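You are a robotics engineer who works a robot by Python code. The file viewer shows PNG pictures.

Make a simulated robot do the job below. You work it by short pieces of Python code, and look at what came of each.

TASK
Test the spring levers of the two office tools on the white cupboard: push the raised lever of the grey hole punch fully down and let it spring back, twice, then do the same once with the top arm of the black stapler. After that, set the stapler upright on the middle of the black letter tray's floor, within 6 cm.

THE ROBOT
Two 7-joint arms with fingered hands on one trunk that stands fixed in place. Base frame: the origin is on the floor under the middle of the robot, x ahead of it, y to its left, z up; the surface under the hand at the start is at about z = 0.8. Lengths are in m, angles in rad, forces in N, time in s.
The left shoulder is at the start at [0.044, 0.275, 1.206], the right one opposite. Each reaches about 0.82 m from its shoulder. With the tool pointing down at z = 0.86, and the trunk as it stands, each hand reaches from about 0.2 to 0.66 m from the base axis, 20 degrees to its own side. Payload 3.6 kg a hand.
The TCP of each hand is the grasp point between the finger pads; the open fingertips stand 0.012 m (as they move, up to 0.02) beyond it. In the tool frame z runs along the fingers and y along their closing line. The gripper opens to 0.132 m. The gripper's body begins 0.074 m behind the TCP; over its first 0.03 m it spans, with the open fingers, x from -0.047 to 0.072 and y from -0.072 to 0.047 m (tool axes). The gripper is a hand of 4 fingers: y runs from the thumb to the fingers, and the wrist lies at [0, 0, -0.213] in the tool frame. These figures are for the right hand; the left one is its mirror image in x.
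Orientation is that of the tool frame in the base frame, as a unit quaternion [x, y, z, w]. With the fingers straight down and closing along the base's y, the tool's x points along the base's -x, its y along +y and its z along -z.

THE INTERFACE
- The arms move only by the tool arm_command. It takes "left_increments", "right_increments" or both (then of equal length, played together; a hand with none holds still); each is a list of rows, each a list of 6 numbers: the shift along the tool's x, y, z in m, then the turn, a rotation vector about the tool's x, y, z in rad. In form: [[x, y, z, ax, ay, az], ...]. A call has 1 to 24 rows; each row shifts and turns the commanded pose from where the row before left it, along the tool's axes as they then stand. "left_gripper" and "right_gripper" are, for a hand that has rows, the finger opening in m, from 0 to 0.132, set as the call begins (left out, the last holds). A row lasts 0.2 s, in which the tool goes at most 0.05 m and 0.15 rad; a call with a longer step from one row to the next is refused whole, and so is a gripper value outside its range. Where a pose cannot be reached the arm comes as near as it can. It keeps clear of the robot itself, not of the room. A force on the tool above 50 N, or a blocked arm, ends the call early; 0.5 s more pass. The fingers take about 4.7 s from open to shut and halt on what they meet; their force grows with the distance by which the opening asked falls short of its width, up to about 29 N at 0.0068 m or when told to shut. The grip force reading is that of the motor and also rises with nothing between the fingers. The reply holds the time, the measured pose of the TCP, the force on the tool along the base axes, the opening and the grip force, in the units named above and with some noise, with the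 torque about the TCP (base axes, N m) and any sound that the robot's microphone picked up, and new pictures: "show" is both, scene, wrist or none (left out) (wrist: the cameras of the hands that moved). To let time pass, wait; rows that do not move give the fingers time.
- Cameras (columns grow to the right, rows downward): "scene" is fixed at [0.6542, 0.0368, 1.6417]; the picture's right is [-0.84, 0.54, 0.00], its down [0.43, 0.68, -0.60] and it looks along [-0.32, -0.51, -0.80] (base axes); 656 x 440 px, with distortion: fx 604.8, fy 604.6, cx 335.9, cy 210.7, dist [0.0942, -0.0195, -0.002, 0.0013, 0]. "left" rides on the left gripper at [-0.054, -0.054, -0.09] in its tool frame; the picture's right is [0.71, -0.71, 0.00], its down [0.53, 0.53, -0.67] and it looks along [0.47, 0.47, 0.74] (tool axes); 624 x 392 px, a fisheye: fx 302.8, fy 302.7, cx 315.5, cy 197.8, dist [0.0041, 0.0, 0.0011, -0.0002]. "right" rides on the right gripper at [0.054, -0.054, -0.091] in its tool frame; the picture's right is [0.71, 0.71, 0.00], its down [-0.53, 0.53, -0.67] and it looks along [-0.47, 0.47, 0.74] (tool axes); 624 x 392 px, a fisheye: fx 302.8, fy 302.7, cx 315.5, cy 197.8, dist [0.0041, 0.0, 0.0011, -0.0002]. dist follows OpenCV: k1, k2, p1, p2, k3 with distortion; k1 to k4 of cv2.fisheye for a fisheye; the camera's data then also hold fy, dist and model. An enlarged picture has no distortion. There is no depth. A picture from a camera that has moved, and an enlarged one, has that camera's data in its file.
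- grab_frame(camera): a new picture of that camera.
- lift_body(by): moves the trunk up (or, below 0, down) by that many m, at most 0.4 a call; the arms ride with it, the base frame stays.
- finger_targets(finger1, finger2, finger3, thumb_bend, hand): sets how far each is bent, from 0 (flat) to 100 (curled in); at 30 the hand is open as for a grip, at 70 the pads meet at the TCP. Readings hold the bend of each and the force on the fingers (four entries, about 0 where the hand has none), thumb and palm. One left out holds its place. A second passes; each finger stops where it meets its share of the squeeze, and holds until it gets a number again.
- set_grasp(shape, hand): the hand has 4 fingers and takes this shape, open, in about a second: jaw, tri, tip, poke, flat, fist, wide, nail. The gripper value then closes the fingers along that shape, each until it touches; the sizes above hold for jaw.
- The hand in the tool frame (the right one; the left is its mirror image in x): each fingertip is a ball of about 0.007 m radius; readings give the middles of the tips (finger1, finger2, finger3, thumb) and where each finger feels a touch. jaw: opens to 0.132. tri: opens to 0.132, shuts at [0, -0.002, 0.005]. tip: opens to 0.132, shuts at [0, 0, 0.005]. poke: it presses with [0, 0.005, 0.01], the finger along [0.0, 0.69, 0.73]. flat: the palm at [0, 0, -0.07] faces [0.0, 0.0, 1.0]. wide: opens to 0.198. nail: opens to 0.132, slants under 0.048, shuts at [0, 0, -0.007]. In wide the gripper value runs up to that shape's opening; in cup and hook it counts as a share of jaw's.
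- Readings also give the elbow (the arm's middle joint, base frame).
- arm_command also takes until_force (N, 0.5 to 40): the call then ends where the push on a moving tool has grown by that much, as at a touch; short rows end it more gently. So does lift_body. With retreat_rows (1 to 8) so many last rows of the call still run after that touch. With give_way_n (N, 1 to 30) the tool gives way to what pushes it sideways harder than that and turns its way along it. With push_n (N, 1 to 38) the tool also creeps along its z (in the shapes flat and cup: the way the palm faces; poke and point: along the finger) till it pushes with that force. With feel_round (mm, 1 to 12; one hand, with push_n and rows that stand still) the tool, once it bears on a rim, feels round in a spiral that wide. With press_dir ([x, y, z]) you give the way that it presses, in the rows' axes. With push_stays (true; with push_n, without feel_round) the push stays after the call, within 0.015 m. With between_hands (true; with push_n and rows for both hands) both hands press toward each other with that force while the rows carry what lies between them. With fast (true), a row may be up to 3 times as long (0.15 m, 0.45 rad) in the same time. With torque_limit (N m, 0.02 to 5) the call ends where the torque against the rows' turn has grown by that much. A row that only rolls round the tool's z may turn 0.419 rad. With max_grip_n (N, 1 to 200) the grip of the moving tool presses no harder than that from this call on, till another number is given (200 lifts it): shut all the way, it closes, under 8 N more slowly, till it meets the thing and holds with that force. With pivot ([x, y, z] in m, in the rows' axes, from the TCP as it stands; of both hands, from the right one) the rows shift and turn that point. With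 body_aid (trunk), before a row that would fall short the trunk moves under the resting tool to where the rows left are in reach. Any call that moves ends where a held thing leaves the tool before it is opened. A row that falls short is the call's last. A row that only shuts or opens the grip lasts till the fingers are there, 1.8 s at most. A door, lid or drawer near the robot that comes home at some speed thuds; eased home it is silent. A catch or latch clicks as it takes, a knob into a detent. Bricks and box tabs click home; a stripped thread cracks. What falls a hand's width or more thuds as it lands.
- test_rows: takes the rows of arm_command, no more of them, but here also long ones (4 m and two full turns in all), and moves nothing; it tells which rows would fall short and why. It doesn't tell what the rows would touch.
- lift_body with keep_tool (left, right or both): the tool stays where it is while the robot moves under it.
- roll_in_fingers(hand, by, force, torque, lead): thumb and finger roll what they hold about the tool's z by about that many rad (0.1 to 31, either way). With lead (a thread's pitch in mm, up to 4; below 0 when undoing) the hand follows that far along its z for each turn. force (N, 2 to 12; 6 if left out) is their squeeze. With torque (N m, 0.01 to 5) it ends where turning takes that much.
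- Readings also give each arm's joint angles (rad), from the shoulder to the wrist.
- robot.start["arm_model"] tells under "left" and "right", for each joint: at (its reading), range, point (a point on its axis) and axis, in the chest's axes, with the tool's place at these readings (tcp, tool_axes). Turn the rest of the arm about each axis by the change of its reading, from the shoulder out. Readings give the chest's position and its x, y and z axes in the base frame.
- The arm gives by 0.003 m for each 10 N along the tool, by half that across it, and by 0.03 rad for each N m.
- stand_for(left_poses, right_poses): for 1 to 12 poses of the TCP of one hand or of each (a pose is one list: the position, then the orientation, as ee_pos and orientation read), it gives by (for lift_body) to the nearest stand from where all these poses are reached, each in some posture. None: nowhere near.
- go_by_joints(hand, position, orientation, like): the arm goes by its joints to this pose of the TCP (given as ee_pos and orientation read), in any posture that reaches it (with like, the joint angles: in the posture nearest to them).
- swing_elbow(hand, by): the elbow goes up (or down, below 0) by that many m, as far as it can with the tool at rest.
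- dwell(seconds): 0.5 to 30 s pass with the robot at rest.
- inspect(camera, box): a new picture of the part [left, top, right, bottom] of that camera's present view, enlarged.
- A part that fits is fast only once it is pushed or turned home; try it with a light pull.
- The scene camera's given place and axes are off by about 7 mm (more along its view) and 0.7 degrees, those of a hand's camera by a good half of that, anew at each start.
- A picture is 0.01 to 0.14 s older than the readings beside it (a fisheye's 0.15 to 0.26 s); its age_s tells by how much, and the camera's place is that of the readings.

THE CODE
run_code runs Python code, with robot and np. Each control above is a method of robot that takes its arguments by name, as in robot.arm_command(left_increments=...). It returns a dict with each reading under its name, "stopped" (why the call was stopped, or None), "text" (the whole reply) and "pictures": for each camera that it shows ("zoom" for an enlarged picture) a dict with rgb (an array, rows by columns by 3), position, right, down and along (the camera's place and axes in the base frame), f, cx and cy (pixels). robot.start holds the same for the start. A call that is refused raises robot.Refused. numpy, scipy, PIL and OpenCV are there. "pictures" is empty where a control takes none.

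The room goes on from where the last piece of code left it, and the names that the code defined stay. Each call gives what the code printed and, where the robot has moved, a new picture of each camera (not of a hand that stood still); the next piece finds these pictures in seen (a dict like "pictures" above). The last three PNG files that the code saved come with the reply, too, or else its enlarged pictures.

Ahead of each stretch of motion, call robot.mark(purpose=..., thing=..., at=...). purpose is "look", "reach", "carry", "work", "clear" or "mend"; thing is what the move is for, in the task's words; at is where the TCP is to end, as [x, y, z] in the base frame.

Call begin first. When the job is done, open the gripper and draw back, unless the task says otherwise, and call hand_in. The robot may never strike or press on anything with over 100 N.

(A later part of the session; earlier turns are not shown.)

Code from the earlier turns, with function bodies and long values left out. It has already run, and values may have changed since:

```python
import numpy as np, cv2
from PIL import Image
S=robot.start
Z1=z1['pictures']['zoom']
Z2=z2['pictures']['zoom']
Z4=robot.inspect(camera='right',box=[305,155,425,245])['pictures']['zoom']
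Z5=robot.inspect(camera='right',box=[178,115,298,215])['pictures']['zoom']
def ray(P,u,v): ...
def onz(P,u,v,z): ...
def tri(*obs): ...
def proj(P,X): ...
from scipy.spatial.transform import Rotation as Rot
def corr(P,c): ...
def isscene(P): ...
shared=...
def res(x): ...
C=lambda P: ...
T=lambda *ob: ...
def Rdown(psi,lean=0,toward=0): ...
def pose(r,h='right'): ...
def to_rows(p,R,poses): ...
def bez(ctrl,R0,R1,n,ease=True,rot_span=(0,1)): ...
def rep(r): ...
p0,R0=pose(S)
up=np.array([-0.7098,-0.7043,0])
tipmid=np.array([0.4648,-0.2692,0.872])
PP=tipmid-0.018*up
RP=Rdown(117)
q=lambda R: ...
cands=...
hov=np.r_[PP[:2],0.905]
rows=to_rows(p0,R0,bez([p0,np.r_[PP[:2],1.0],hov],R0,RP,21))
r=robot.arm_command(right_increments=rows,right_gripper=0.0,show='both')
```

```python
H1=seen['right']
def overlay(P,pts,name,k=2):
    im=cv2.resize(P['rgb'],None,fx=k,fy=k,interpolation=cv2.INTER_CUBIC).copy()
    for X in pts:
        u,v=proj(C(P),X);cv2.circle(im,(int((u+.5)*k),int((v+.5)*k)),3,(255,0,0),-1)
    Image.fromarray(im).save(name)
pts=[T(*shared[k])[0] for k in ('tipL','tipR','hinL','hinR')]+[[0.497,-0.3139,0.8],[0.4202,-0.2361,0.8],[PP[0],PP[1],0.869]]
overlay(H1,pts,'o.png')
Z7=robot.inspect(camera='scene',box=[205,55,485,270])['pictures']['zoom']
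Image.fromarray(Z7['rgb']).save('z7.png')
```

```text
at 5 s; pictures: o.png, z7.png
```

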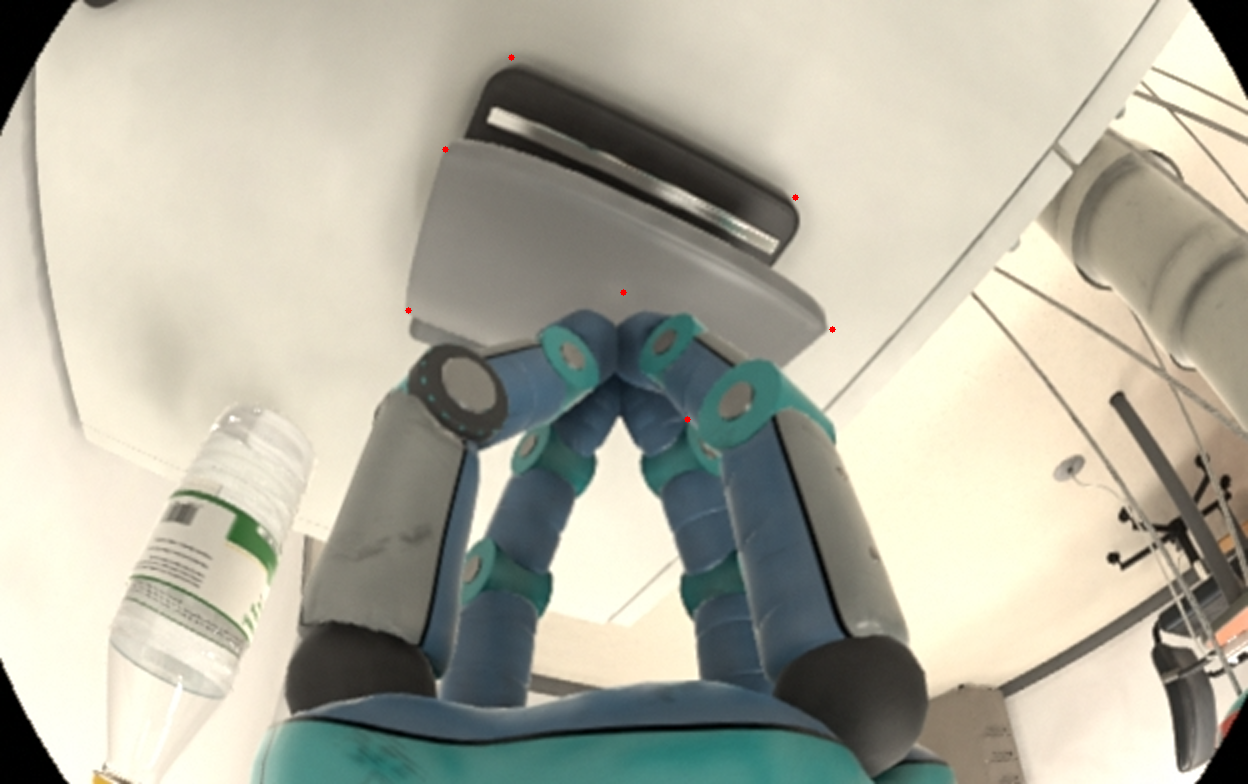

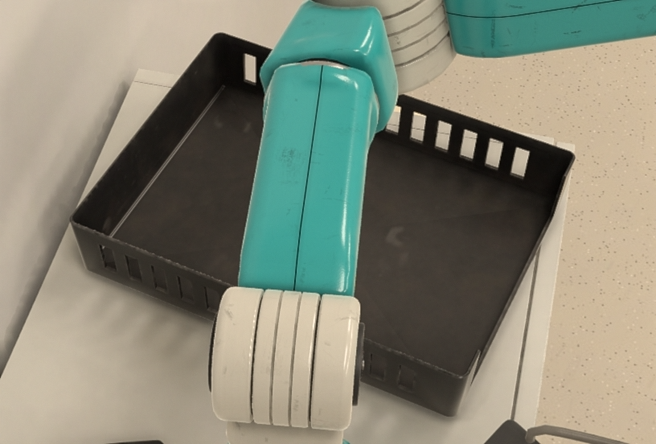

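```python
tc=[onz(C(Z7),u,v,0.862) for u,v in [(70,220),(218,32),(576,151),(465,377)]]
print(np.array(tc),np.mean(tc,0))
def arc(z):
    d=np.clip(0.887-z,0,0.04)
    return np.r_[PP[:2],z]+up*(0.5*d-6.25*d*d)
robot.mark(purpose='work',thing='lever of the grey hole punch, first press',at=[float(a) for a in arc(0.855)])
zs=[0.899,0.893,0.887,0.883,0.879,0.875,0.871]
rows=to_rows(hov,RP,[(arc(z),RP) for z in zs])
r=robot.arm_command(right_increments=rows,until_force=25)
rep(r);print(r['right_fingertips'])
print([l for l in r['text'].split('\n') if not l.startswith('left')])
```

```text
[[ 0.4654 -0.612   0.862 ]
 [ 0.2539 -0.7431  0.862 ]
 [ 0.0706 -0.4569  0.862 ]
 [ 0.2846 -0.3228  0.862 ]] [ 0.2686 -0.5337  0.862 ]
t 7.5 stop None pos [0.4727, -0.2603, 0.8771] F [-1.6, 1.9, 6.9] M [0.02, 0.05, 0.0] w 0.0001 g 29.4 ff [0.0, 0.0, 0.0, 0.0, 0.1, 0.0] bend [71.0, 70.0, 71.0, 71.0] {}
[[0.0049, 0.0002, 0.0047], [0.0004, 0.0052, 0.0059], [-0.0056, 0.0006, 0.0047], [-0.0012, -0.005, 0.0052]]
['time_s: 7.5', 'right_ee_pos: [0.4727, -0.2603, 0.8771]', 'right_orientation: [-0.233, 0.972, 0.002, 0.002]', 'right_wrist_force: [-1.6, 1.9, 6.9]', 'right_moment: [0.02, 0.05, 0.0]', 'right_width: 0.0001', 'right_gripper_force: 29.4', 'right_shape: jaw', 'right_bend: [71.0, 70.0, 71.0, 71.0]', 'right_finger forces: [0.0, 0.0, 0.0, 0.0, 0.1, 0.0]', 'right_fingertips: [[0.0049, 0.0002, 0.0047], [0.0004, 0.0052, 0.0059], [-0.0056, 0.0006, 0.0047], [-0.0012, -0.005, 0.0052]]', 'right_joint angles: [0.958, 0.892, -0.96, 1.686, -1.878, 1.585, 2.0]', 'right_elbow: [0.2728, -0.4688, 1.0971]', "right joints allow a turn about the tool's z of: [1.047, -5.061]", 'trunk travel left (down, up): [-0.457, 0.219]', 'chest position: [0.0034, 0.0004, 1.1813]', 'chest axes: [[0.9998, 0.0001, -0.0191], [-0.0001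, 1.0, -0.0004], [0.0191, 0.0004, 0.9998]]']
at 7 s; pictures: scene, right
```

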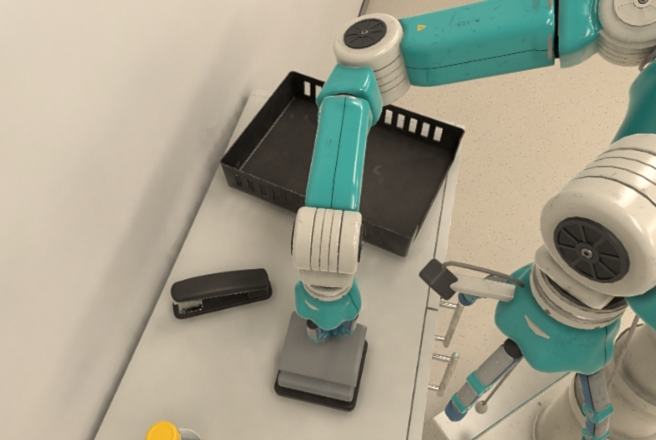

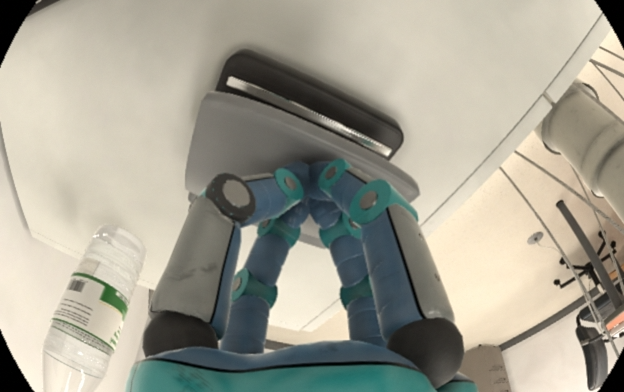

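```python
H2=seen['right']
A2=robot.inspect(camera='scene',box=[245,295,405,420])['pictures']['zoom']
def arc(z):
    d=np.clip(0.884-z,0,0.04)
    return np.r_[PP[:2],z]+up*(0.5*d-6.25*d*d)
zs=np.arange(0.877,0.836,-0.004)
rows=to_rows(arc(zs[0]),RP,[(arc(z),RP) for z in zs[1:]])
r=robot.arm_command(right_increments=rows,until_force=17)
rep(r);print(r['right_fingertips'])
print([l for l in r['text'].split('\n') if not l.startswith('left')])
A3=robot.inspect(camera='scene',box=[245,295,405,420])['pictures']['zoom']
```

```text
t 9.3 stop stopped in row 7 (right hand): the force on the tool changed by as much as was asked; the commanded pose now lies on the row's line, as far along as the tool got pos [0.4708, -0.263, 0.8705] F [-0.1, 0.1, 11.0] M [-0.02, 0.01, -0.01] w 0.0038 g 2.6 ff [11.8, 11.2, 0.1, 0.1, 0.1, 0.0] bend [71.0, 70.0, 70.0, 68.0] {}
[[0.0058, -0.0004, 0.0058], [-0.0007, 0.0069, 0.0059], [-0.0068, -0.0009, 0.0055], [-0.0001, -0.0083, 0.0042]]
['time_s: 9.3', 'right_ee_pos: [0.4708, -0.263, 0.8705]', 'right_orientation: [-0.234, 0.972, 0.002, 0.007]', 'right_wrist_force: [-0.1, 0.1, 11.0]', 'right_moment: [-0.02, 0.01, -0.01]', 'right_width: 0.0038', 'right_gripper_force: 2.6', 'right_shape: jaw', 'right_bend: [71.0, 70.0, 70.0, 68.0]', 'right_finger forces: [11.8, 11.2, 0.1, 0.1, 0.1, 0.0]', 'right_fingertips: [[0.0058, -0.0004, 0.0058], [-0.0007, 0.0069, 0.0059], [-0.0068, -0.0009, 0.0055], [-0.0001, -0.0083, 0.0042]]', 'right_touch: [[0.0045, -0.0007, 0.0076], [0.0029, 0.005, 0.0079], -, -]', 'right_joint angles: [0.941, 0.901, -0.962, 1.695, -1.892, 1.564, 1.997]', 'right_elbow: [0.2671, -0.4723, 1.0928]', "right joints allow a turn about the tool's z of: [1.047, -5.061]", 'trunk travel left (down, up): [-0.458, 0.218]', 'chest position: [0.0038, 0.0023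, 1.181]', 'chest axes: [[0.9998, 0.0, -0.0185], [0.0, 1.0, -0.0003], [0.0185, 0.0003, 0.9998]]', 'heard: thud', "stopped in row 7 (right hand): the force on the tool changed by as much as was asked; the commanded pose now lies on the row's line, as far along as the tool got"]
at 9 s; pictures: scene, right, 033_zoom.png, 035_zoom.png
```

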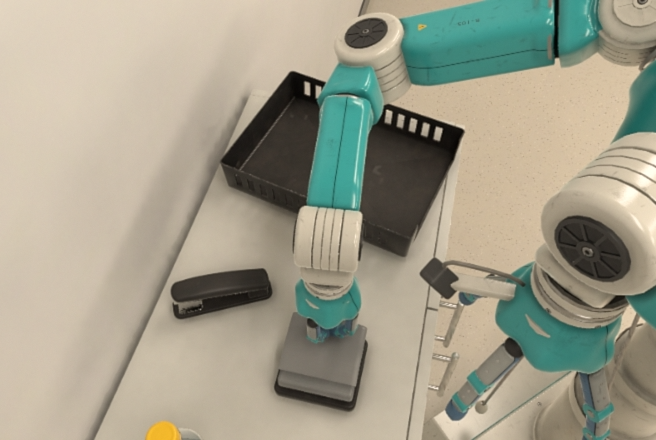

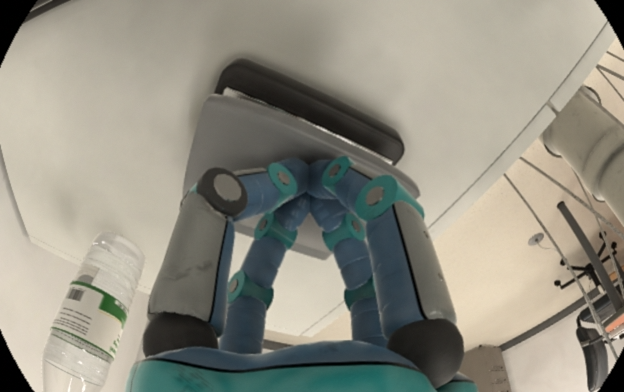

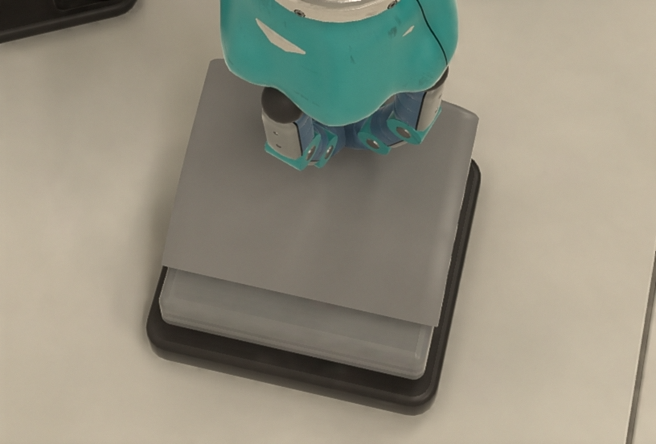

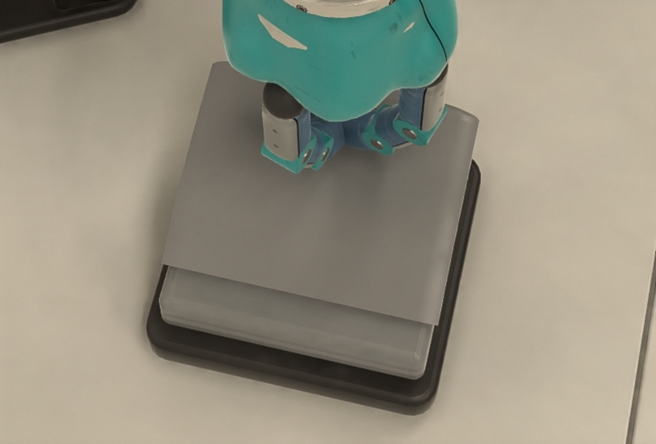

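```python
H3=seen['right']
B3=robot.inspect(camera='right',box=[170,45,440,265])['pictures']['zoom']
Image.fromarray(cv2.resize(H3['rgb'][30:280,160:450],None,fx=4,fy=4,interpolation=cv2.INTER_CUBIC)).save('h3.png')
Image.fromarray(cv2.resize(H2['rgb'][30:280,160:450],None,fx=4,fy=4,interpolation=cv2.INTER_CUBIC)).save('h2.png')
Image.fromarray(cv2.resize(H1['rgb'][10:260,160:450],None,fx=4,fy=4,interpolation=cv2.INTER_CUBIC)).save('h1.png')
print(H1['position'],H2['position'],H3['position'])
```

```text
[ 0.4534 -0.3294  0.9975] [ 0.448  -0.3343  0.9672] [ 0.445  -0.3371  0.959 ]
at 9 s; pictures: h3.png, h2.png, h1.png
```

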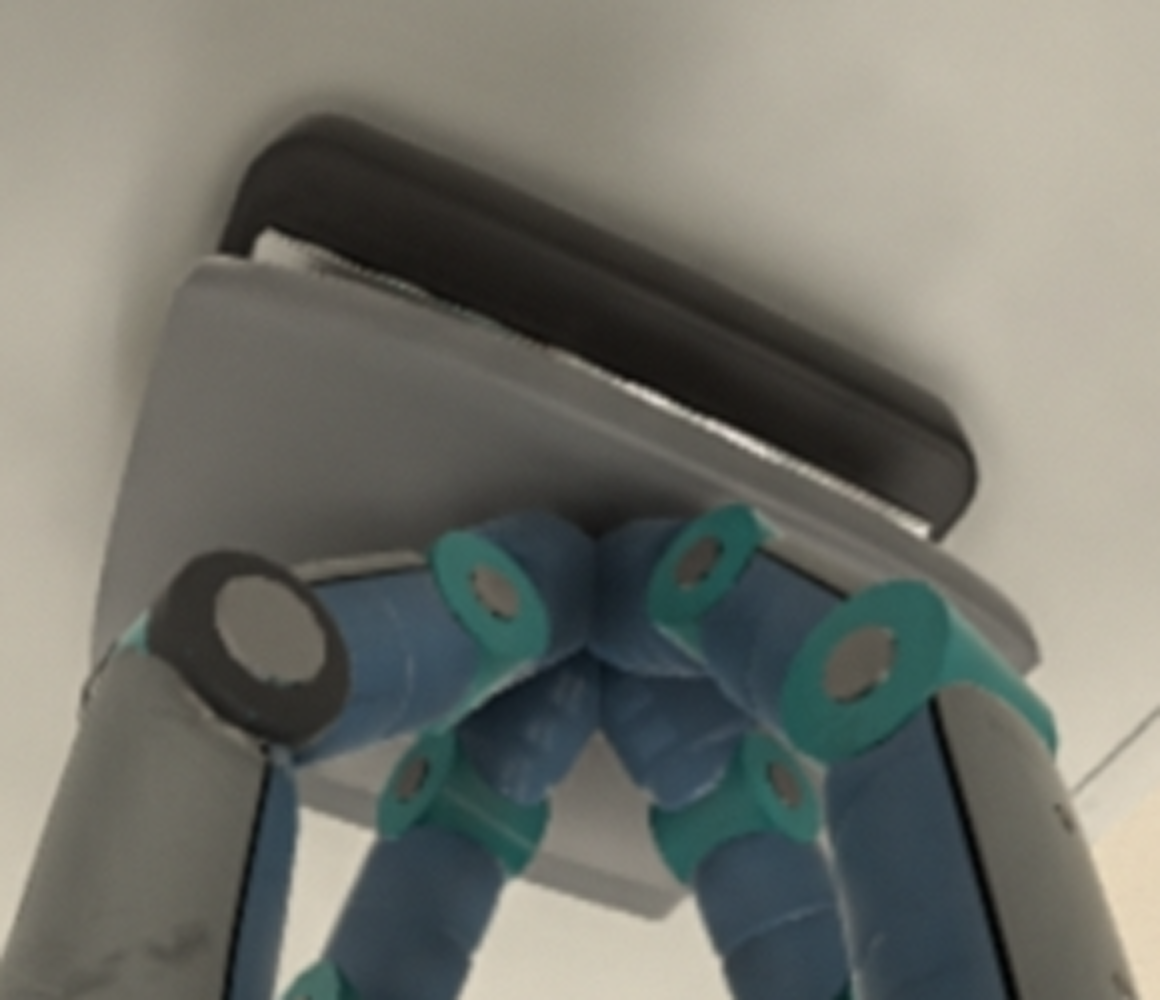

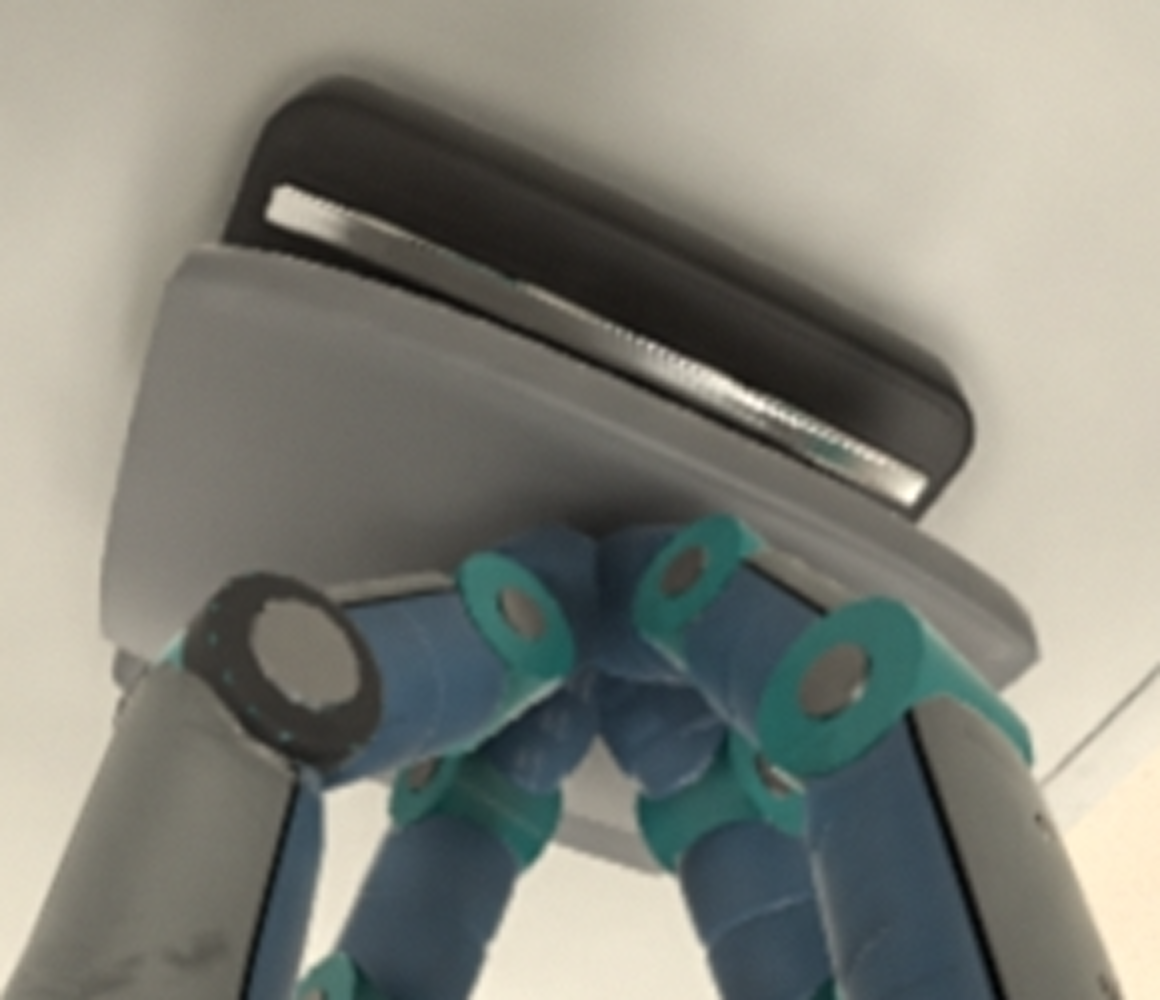

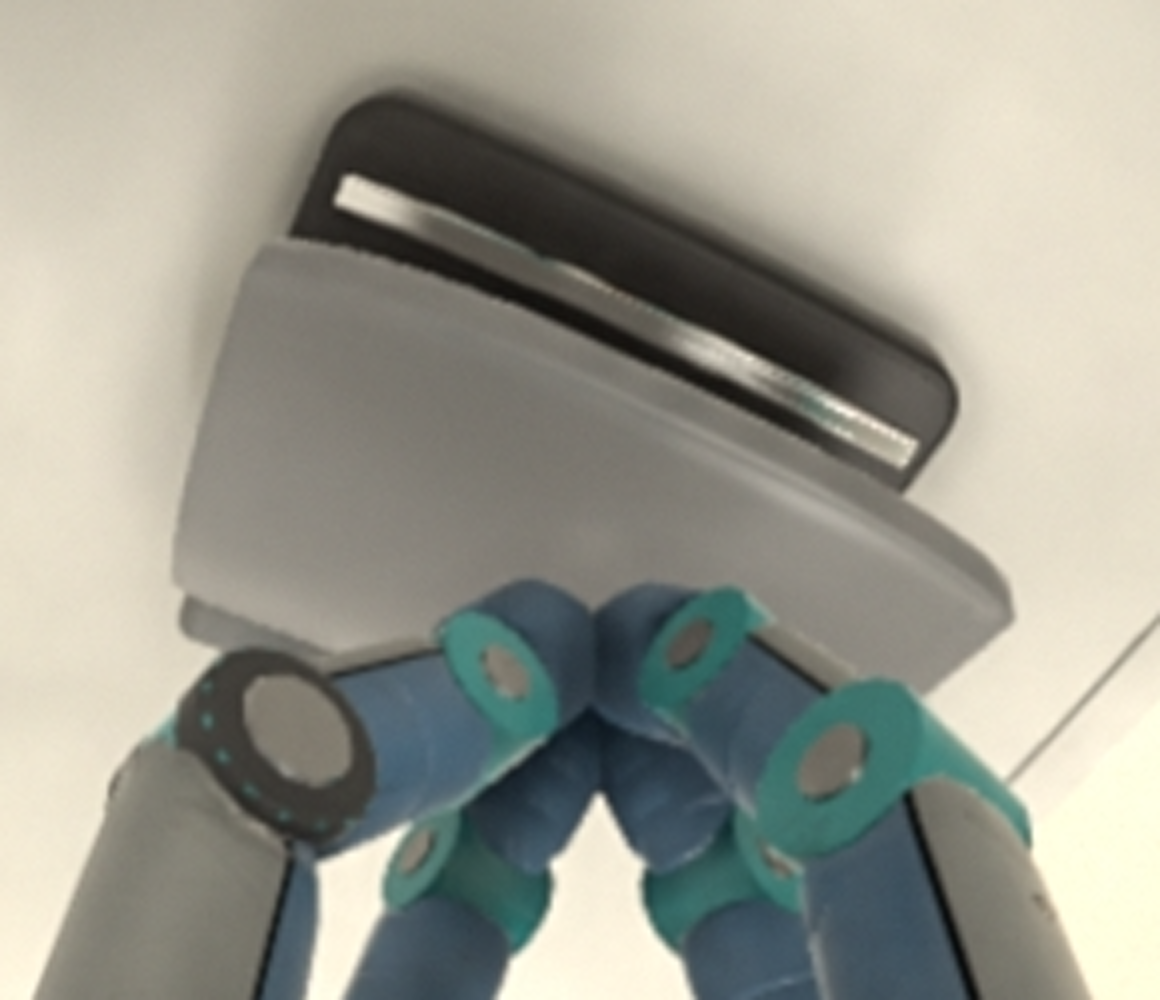

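```python
def px(u,v,v0): return (160+u/4-.5,v0+v/4-.5)
for nm,H,v0,A,l,rr,al,ar in [('rest',H1,10,Z2,(244,275),(1014,615),(207,59),(478,119)),('2',H2,30,A2,(167,285),(1040,660),(210,60),(479,119)),('3',H3,30,A3,(177,293),(1041,660),(213,63),(480,121))]:
    L=T((H,*px(*l,v0)),(A,*al));Rr=T((H,*px(*rr,v0)),(A,*ar));m=(L[0]+Rr[0])/2
    print(nm,L,Rr,'s',m@up,'z',m[2])
```

```text
rest (array([ 0.5028, -0.3064,  0.8744]), [0.0, 0.0]) (array([ 0.428 , -0.2315,  0.8716]), [0.0007, 0.0007]) s -0.14092877922074934 z 0.8730400473367745
2 (array([ 0.5001, -0.3097,  0.8649]), [0.0, 0.0]) (array([ 0.4252, -0.234 ,  0.8641]), [0.0004, 0.0004]) s -0.1369249759844392 z 0.8645194212240277
3 (array([ 0.498 , -0.3111,  0.8574]), [0.0003, 0.0003]) (array([ 0.4229, -0.2361,  0.8556]), [0.0006, 0.0006]) s -0.13415532364770436 z 0.8565455878944794
at 9 s; pictures: none, as the robot has not moved
```

```python
p,R=pose(r)
top=arc(0.895)
robot.mark(purpose='work',thing='lever of the grey hole punch, let it spring back',at=[float(a) for a in top])
rows=to_rows(p,R,[(arc(z),RP) for z in (0.877,0.884,0.891,0.895)])
r=robot.arm_command(right_increments=rows)
rep(r);print(r['right_fingertips'],[l for l in r['text'].split('\n') if 'heard' in l or 'touch' in l])
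A4=robot.inspect(camera='scene',box=[245,295,405,420])['pictures']['zoom']
H4=robot.grab_frame(camera='right')['pictures']['right']
Image.fromarray(A4['rgb']).save('a4.png')
overlay(H4,[[0.5028,-0.3064,0.8744],[0.428,-0.2315,0.8716]],'o.png')
```

```text
t 10.7 stop stopped in row 4 (right hand): the held thing left the tool; the commanded pose is now the measured one pos [0.4771, -0.2591, 0.8902] F [-0.2, -0.6, 0.0] M [-0.01, 0.02, -0.02] w 0.0 g 29.1 ff [0.0, 0.1, 0.0, 0.1, 0.0, 0.0] bend [71.0, 70.0, 71.0, 70.0] {}
[[0.0051, -0.0001, 0.0053], [0.0006, 0.0061, 0.0059], [-0.0055, -0.0003, 0.0062], [0.0, -0.0057, 0.0047]] []
at 11 s; pictures: scene, right, a4.png, o.png
```

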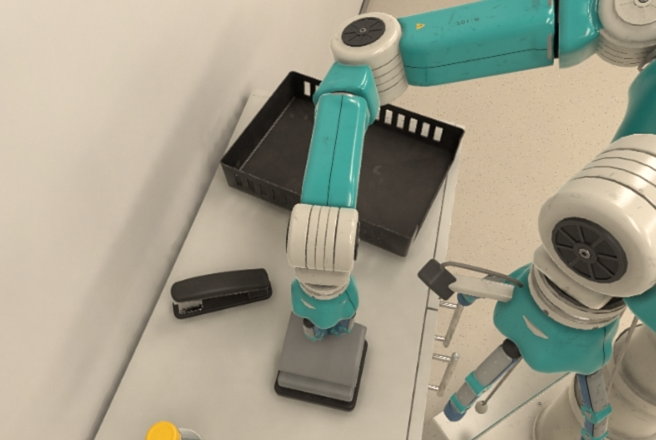

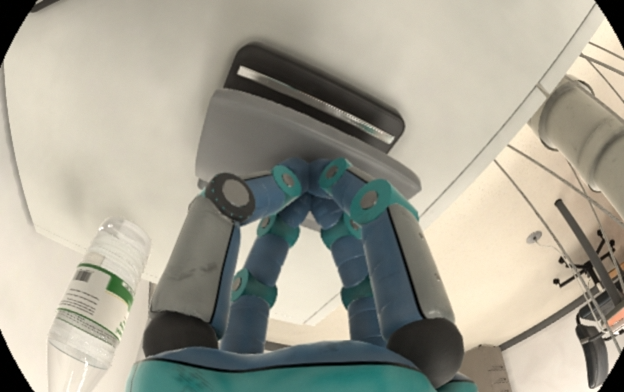

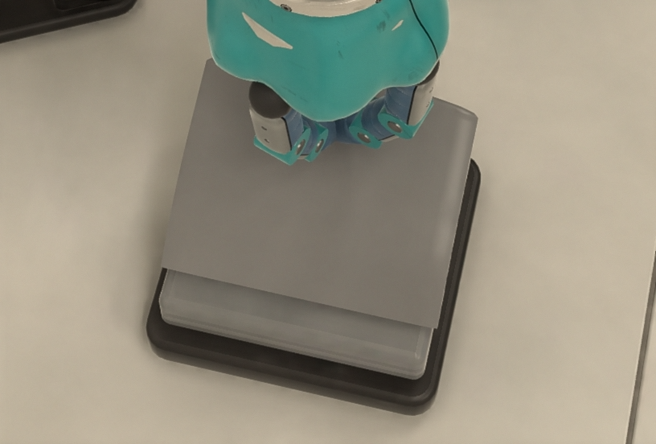

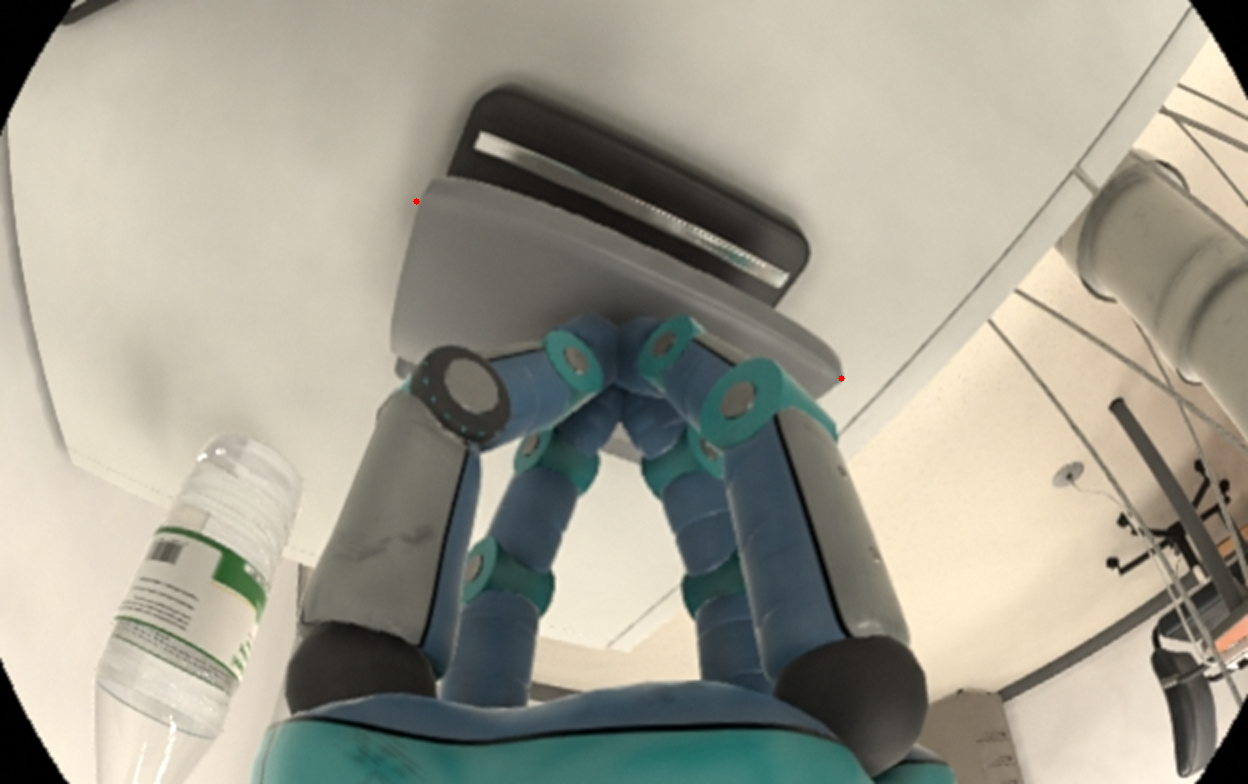

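```python
p,R=pose(r)
robot.mark(purpose='work',thing='lever of the grey hole punch, second press',at=[float(a) for a in arc(0.856)])
zs=list(np.linspace(0.8855,0.849,9))+[0.846,0.844]
rows=to_rows(p,R,[(arc(z),RP) for z in zs])+[[0]*6]*2
r=robot.arm_command(right_increments=rows,until_force=39)
def rep2(r):
    rep(r);print(r['right_fingertips'],[l for l in r['text'].split('\n') if 'heard' in l or 'touch' in l or 'mean' in l],r['chest position'])
rep2(r)
A5=robot.inspect(camera='scene',box=[245,295,405,420])['pictures']['zoom']
```

```text
t 13.6 stop stopped in row 12 (right hand): the force on the tool changed by as much as was asked; the commanded pose now lies on the row's line, as far along as the tool got pos [0.4751, -0.2606, 0.8694] F [0.1, -1.9, 13.3] M [0.0, 0.05, 0.04] w 0.0 g 18.8 ff [0.0, 16.1, 0.0, 0.1, 0.0, 0.0] bend [70.0, 69.0, 69.0, 70.0] {}
[[0.0061, 0.0001, 0.0064], [-0.0001, 0.0069, 0.0061], [-0.0068, -0.0001, 0.0074], [-0.0003, -0.0078, 0.0059]] ['right_touch: [-, [0.0021, 0.0046, 0.0108], -, -]', 'heard: thud'] [0.0038, -0.0006, 1.1804]
at 14 s; pictures: scene, right, 043_zoom.png
```

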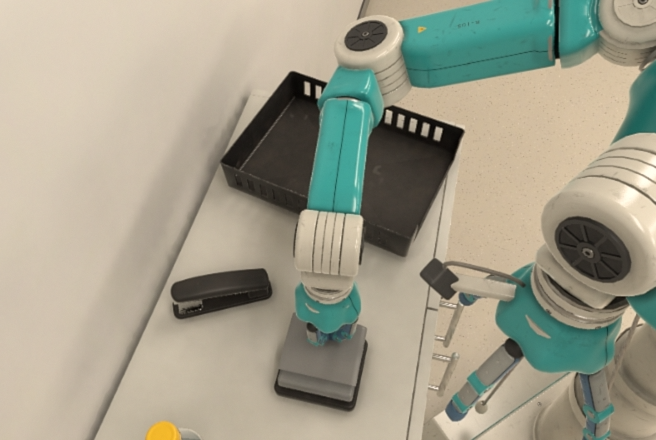

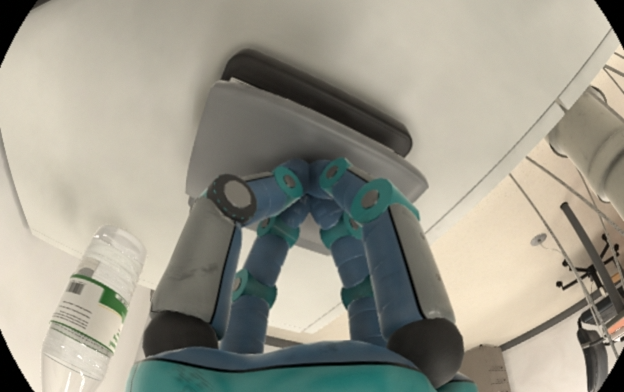

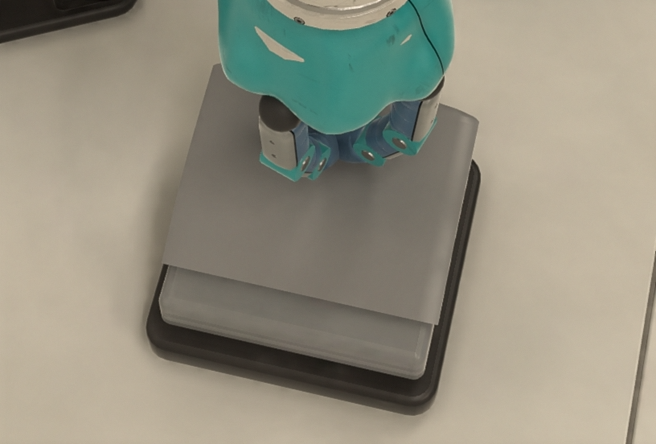

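```python
ax=np.array([np.cos(np.radians(-17.8)),np.sin(np.radians(-17.8)),0]);lat=np.array([-ax[1],ax[0],0]);c0=np.array([0.564,-0.413,0])
curves={'sc_far':(Z1,[(125,190),(160,176),(220,161),(300,146),(380,136),(450,129),(515,125)]),
'sc_near':(Z1,[(140,277),(200,270),(260,261),(330,249),(400,238),(470,227),(530,218)]),
'r_far':(Z5,[(85,420),(145,382),(235,334),(320,286),(402,240),(475,201)]),
'r_near':(Z5,[(150,514),(220,491),(300,453),(380,411),(460,363),(548,308)]),
'sc_base':(Z1,[(160,350),(350,306),(540,262)]),
'r_base':(Z5,[(115,320),(300,228),(480,138)])}
def line_at(key,s):
    P,pl=curves[key];P=C(P);out=[]
    for z in (0.80,0.86):
        Q=np.array([onz(P,u,v,z)-c0 for u,v in pl]);a=Q@ax;b=Q@lat;o=np.argsort(a)
        out.append(np.polyval(np.polyfit(a,b,min(2,len(a)-2)),s))
    return out
for s in (-0.05,-0.025,0,0.025,0.05):
    Ls={k:line_at(k,s) for k in curves}
    def inter(a,b):
        t=(Ls[b][0]-Ls[a][0])/((Ls[a][1]-Ls[a][0])-(Ls[b][1]-Ls[b][0]));return round(Ls[a][0]+t*(Ls[a][1]-Ls[a][0]),4),round(0.8+0.06*t,4)
    print(s,'far side',inter('sc_far','r_far'),'near side',inter('sc_near','r_near'),'apex',inter('sc_far','r_near'),'under',inter('sc_near','r_far'),'base',np.round([Ls['r_base'][0],Ls['sc_base'][0]],4))
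for X in ([0.6288,-0.4349,0.8541],[0.4945,-0.408,0.8354],[0.5041,-0.3781,0.8346],onz(C(Z1),120,300,0.806),onz(C(Z5),545,160,0.8)):
    print((np.array(X)-c0)@ax,(np.array(X)-c0)@lat)
W=robot.inspect(camera='right',box=[0,0,200,392])['pictures']['zoom']
```

```text
-0.05 far side (np.float64(-0.019), np.float64(0.8387)) near side (np.float64(0.0185), np.float64(0.8371)) apex (np.float64(0.0013), np.float64(0.8726)) under (np.float64(-0.0024), np.float64(0.7993)) base [-0.018   0.0169]
-0.025 far side (np.float64(-0.0198), np.float64(0.844)) near side (np.float64(0.0196), np.float64(0.8422)) apex (np.float64(0.0011), np.float64(0.8787)) under (np.float64(-0.0024), np.float64(0.8023)) base [-0.0178  0.0172]
0 far side (np.float64(-0.0198), np.float64(0.8478)) near side (np.float64(0.02), np.float64(0.846)) apex (np.float64(0.0008), np.float64(0.8819)) under (np.float64(-0.0023), np.float64(0.8056)) base [-0.0176  0.0174]
0.025 far side (np.float64(-0.019), np.float64(0.8503)) near side (np.float64(0.0196), np.float64(0.8486)) apex (np.float64(0.0005), np.float64(0.8823)) under (np.float64(-0.0021), np.float64(0.8092)) base [-0.0175  0.0177]
0.05 far side (np.float64(-0.0174), np.float64(0.8513)) near side (np.float64(0.0185), np.float64(0.8501)) apex (np.float64(0.0004), np.float64(0.8802)) under (np.float64(-0.0019), np.float64(0.8131)) base [-0.0173  0.018 ]
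0.06839271182838269 -0.0010425779394435954
-0.06770146932039411 -0.01648517673122513
-0.06770131676846645 0.014918167039410613
0.07626659903740594 -0.0006284360802424781
-0.07467905639013468 -0.004776158816140966
at 14 s; pictures: 045_zoom.png
```

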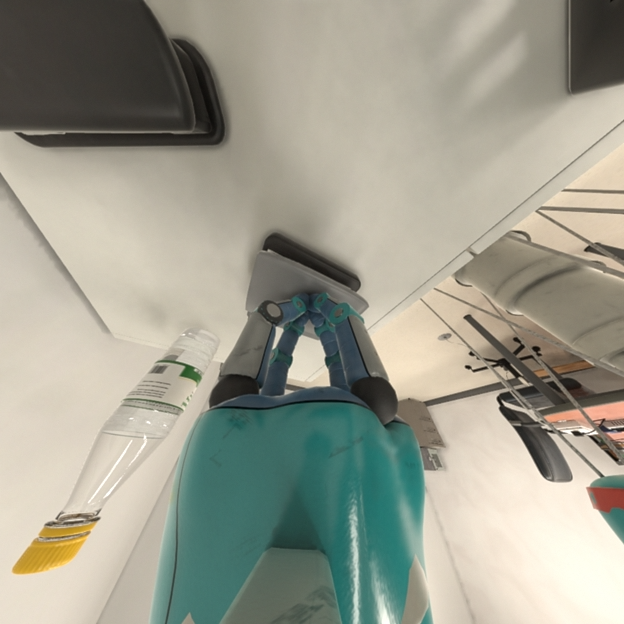

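```python
p,R=pose(r)
RS=Rdown(117.2,10,162.2)
SP=c0+0.052*ax
hov2=np.r_[SP[:2],0.892]
robot.mark(purpose='work',thing='lever of the grey hole punch, let it spring back',at=[float(a) for a in arc(0.9)])
r=robot.arm_command(right_increments=to_rows(p,R,[(arc(z),RP) for z in (0.877,0.887,0.900)]))
rep2(r)
p,R=pose(r)
if abs(r['right_wrist_force'][2])<2:
    robot.mark(purpose='reach',thing='top arm of the black stapler',at=[float(a) for a in hov2])
    path=bez([p,np.r_[p[:2],0.945],np.r_[hov2[:2]-0.01*ax[:2],0.94],hov2],R,RS,11)
    rows=to_rows(p,R,path)
    t=robot.test_rows(right_increments=rows)['text'];print(t)
    if t.startswith('every'):
        r=robot.arm_command(right_increments=rows);rep2(r)
H6=robot.grab_frame(camera='right')['pictures']['right']
overlay(H6,[c0+s*ax+[0,0,z] for s,z in [(-0.05,.846),(-0.025,.851),(0,.855),(0.025,.857),(0.05,.858),(0.068,0.854)]]+[c0+s*ax+l*lat+[0,0,.8] for s in(-0.06,0,0.06) for l in (-.018,)],'o.png')
A6=robot.inspect(camera='scene',box=[110,200,400,420])['pictures']['zoom']
Image.fromarray(A6['rgb']).save('a6.png')
print(hov2)
```

```text
t 15.0 stop None pos [0.4769, -0.257, 0.8925] F [-0.1, 0.3, 0.4] M [0.0, -0.02, 0.0] w 0.0 g 29.4 ff [0.0, 0.1, 0.1, 0.1, 0.1, 0.0] bend [71.0, 70.0, 71.0, 71.0] {}
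[[0.0053, 0.0002, 0.0054], [0.0006, 0.0055, 0.0049], [-0.0046, -0.0005, 0.0066], [0.0008, -0.0051, 0.0043]] [] [0.004, 0.0002, 1.1805]
every row is in reach
right fingertips at the last pose, as now bent (base frame): [[0.611, -0.431, 0.886], [0.612, -0.423, 0.886], [0.62, -0.426, 0.887], [0.617, -0.433, 0.888]]
t 17.6 stop None pos [0.6153, -0.4282, 0.8931] F [0.1, 0.6, 0.1] M [0.05, -0.01, -0.02] w 0.0021 g 3.2 ff [0.0, 0.0, 0.0, 0.0, 0.1, 0.0] bend [70.0, 69.0, 70.0, 69.0] {}
[[0.0066, -0.0007, 0.0049], [-0.0005, 0.0079, 0.0048], [-0.0056, -0.0003, 0.0056], [0.0003, -0.0076, 0.0052]] [] [0.0042, 0.0002, 1.1806]
[ 0.6135 -0.4289  0.892 ]
at 18 s; pictures: scene, right, o.png, a6.png
```

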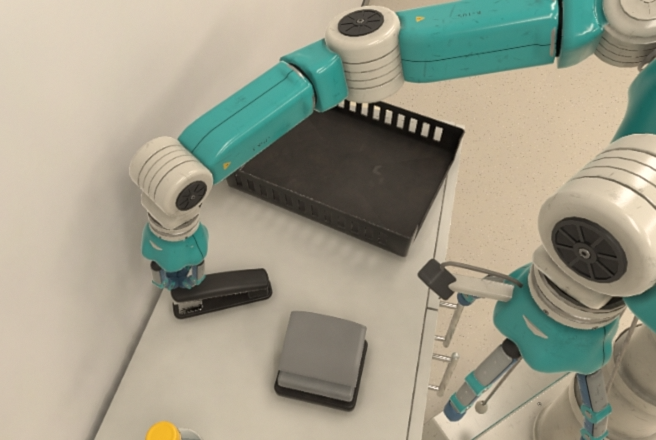

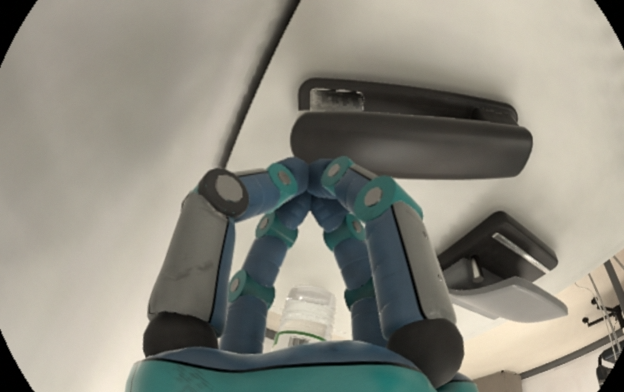

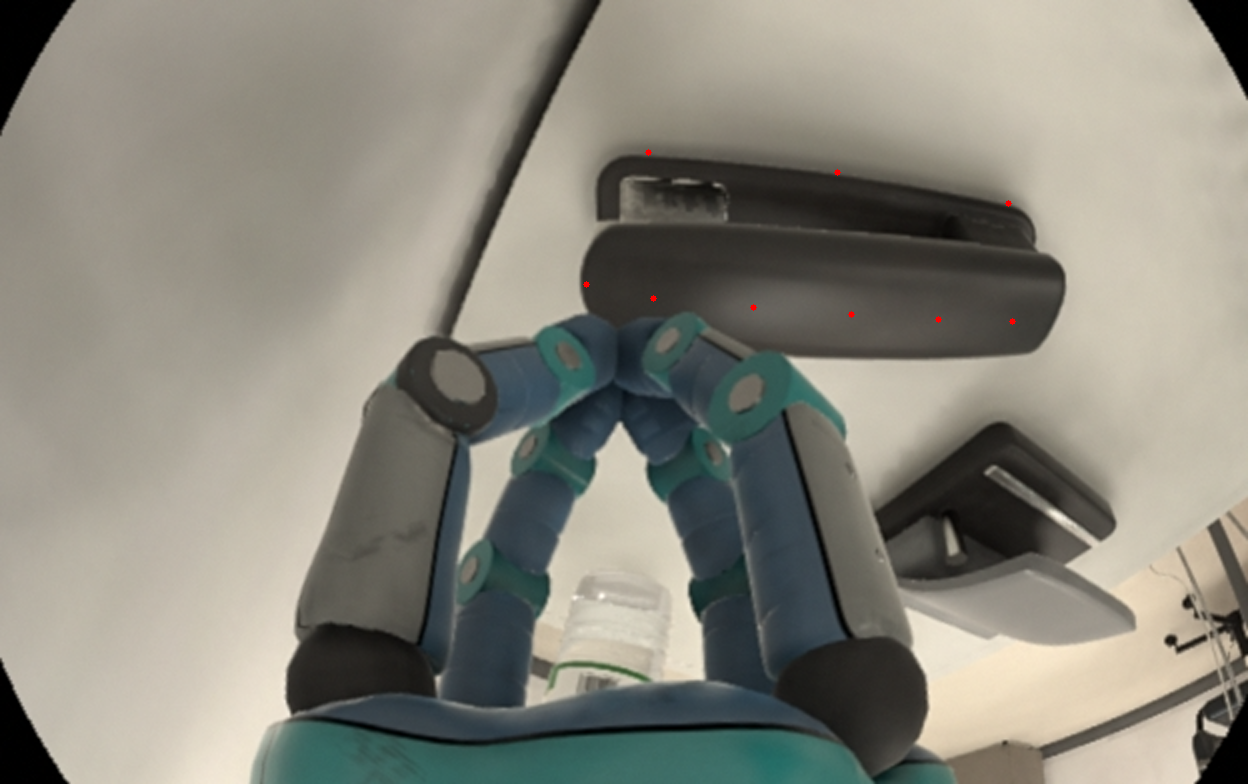

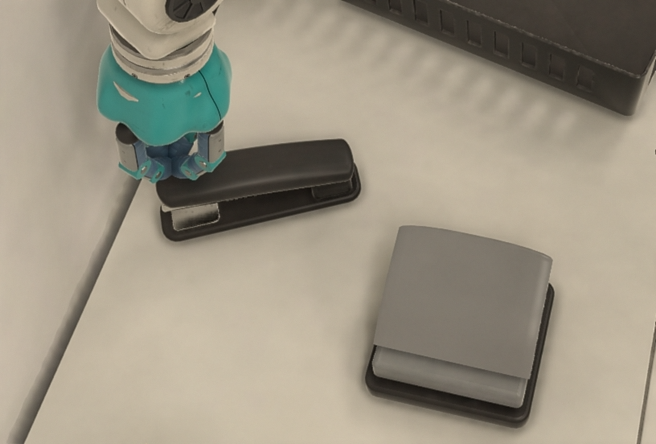

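```python
p,R=pose(r)
def sarc(z):
    d=np.clip(0.871-z,0,0.03)
    s=0.049+0.0045*np.clip((z-0.875)/0.018,0,1)+0.25*d-4*d*d
    return c0+s*ax+0.0005*lat+[0,0,z]
robot.mark(purpose='work',thing='top arm of the black stapler, press',at=[float(a) for a in sarc(0.85)])
zs=list(np.linspace(0.8885,0.848,10))+[0.845,0.843]
r=robot.arm_command(right_increments=to_rows(p,R,[(sarc(z),RS) for z in zs])+[[0]*6]*2,until_force=38)
rep2(r);print((np.array(r['right_ee_pos'])-c0)@ax,(np.array(r['right_ee_pos'])-c0)@lat)
A7=robot.inspect(camera='scene',box=[150,240,290,340])['pictures']['zoom']
B7=robot.inspect(camera='right',box=[260,60,560,240])['pictures']['zoom']
```

```text
t 20.8 stop None pos [0.6132, -0.4282, 0.854] F [-2.8, -0.4, 17.7] M [0.02, 0.07, -0.01] w 0.006 g 2.8 ff [15.6, 16.8, 0.0, 0.0, 0.1, 0.0] bend [71.0, 71.0, 70.0, 68.0] {'left_mean force': [0.33, -0.11, -0.15], 'right_mean force': [-1.02, 0.26, 17.77]}
[[0.0061, -0.0005, 0.0028], [0.0004, 0.0069, 0.0023], [-0.0074, 0.0003, 0.0047], [-0.0003, -0.0079, 0.0046]] ['left_mean force: [0.33, -0.11, -0.15]', 'right_mean force: [-1.02, 0.26, 17.77]', 'right_touch: [[0.0027, 0.003, 0.0076], [0.0027, 0.0039, 0.007], -, -]', 'heard: thud'] [0.0034, 0.001, 1.1804]
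0.051491334758352464 0.0005678422345042512
at 21 s; pictures: scene, right, 053_zoom.png, 054_zoom.png
```

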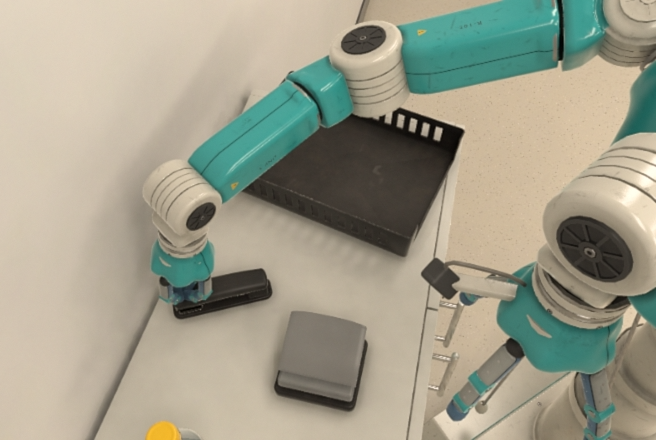

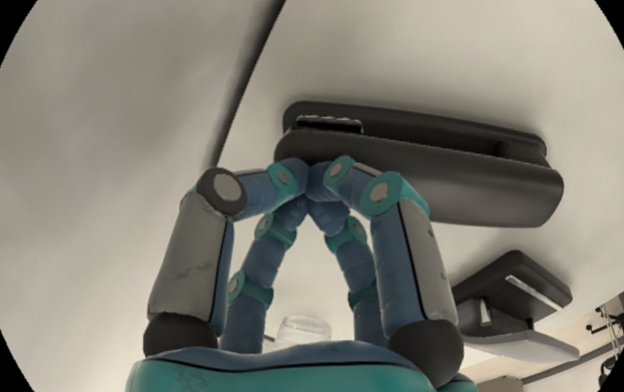

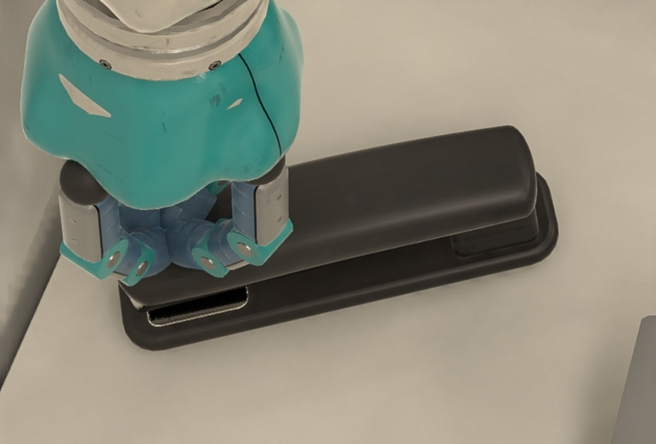

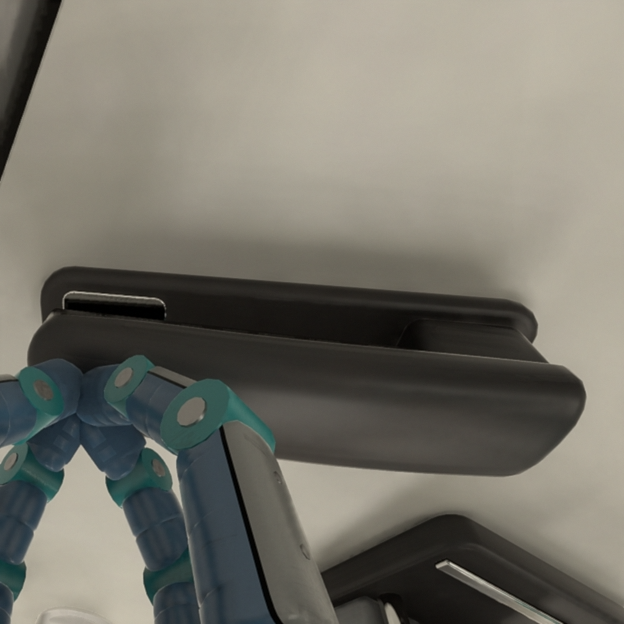

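```python
r=robot.arm_command(right_increments=to_rows(sarc(0.843),RS,[(sarc(z),RS) for z in (0.8395,0.837)])+[[0]*6]*2,until_force=22)
rep2(r);print((np.array(r['right_ee_pos'])-c0)@ax,(np.array(r['right_ee_pos'])-c0)@lat)
A8=robot.inspect(camera='scene',box=[150,240,290,340])['pictures']['zoom']
B8=robot.inspect(camera='right',box=[260,60,560,240])['pictures']['zoom']
for A in (Z1,A7,A8):
    g=A['rgb'].astype(float).mean(2)
    print([int(np.argmax(-np.diff(g[100:200,u-2:u+3].mean(1))))+100 for u in (330,360,400,450,500)])
```

```text
t 24.4 stop None pos [0.6142, -0.4278, 0.8519] F [-2.7, -0.9, 25.7] M [0.03, 0.08, -0.03] w 0.007 g 3.1 ff [19.4, 20.9, 6.9, 0.0, 0.0, 0.0] bend [72.0, 71.0, 70.0, 68.0] {'left_mean force': [0.14, -0.01, -0.01], 'right_mean force': [-2.95, -0.1, 25.81]}
[[0.0055, -0.0006, 0.0018], [-0.0001, 0.0081, 0.0024], [-0.0074, 0.0003, 0.0047], [-0.0003, -0.0079, 0.0046]] ['left_mean force: [0.14, -0.01, -0.01]', 'right_mean force: [-2.95, -0.1, 25.81]', 'right_touch: [[0.0036, 0.0031, 0.0063], [0.002, 0.0041, 0.0061], [-0.0042, 0.0015, 0.0068], -]'] [0.0025, 0.0023, 1.1807]
0.05232118602910936 0.0012543892965642244
[142, 138, 133, 129, 125]
[156, 149, 141, 133, 125]
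[156, 149, 141, 133, 125]
at 25 s; pictures: scene, 057_zoom.png, 058_zoom.png
```

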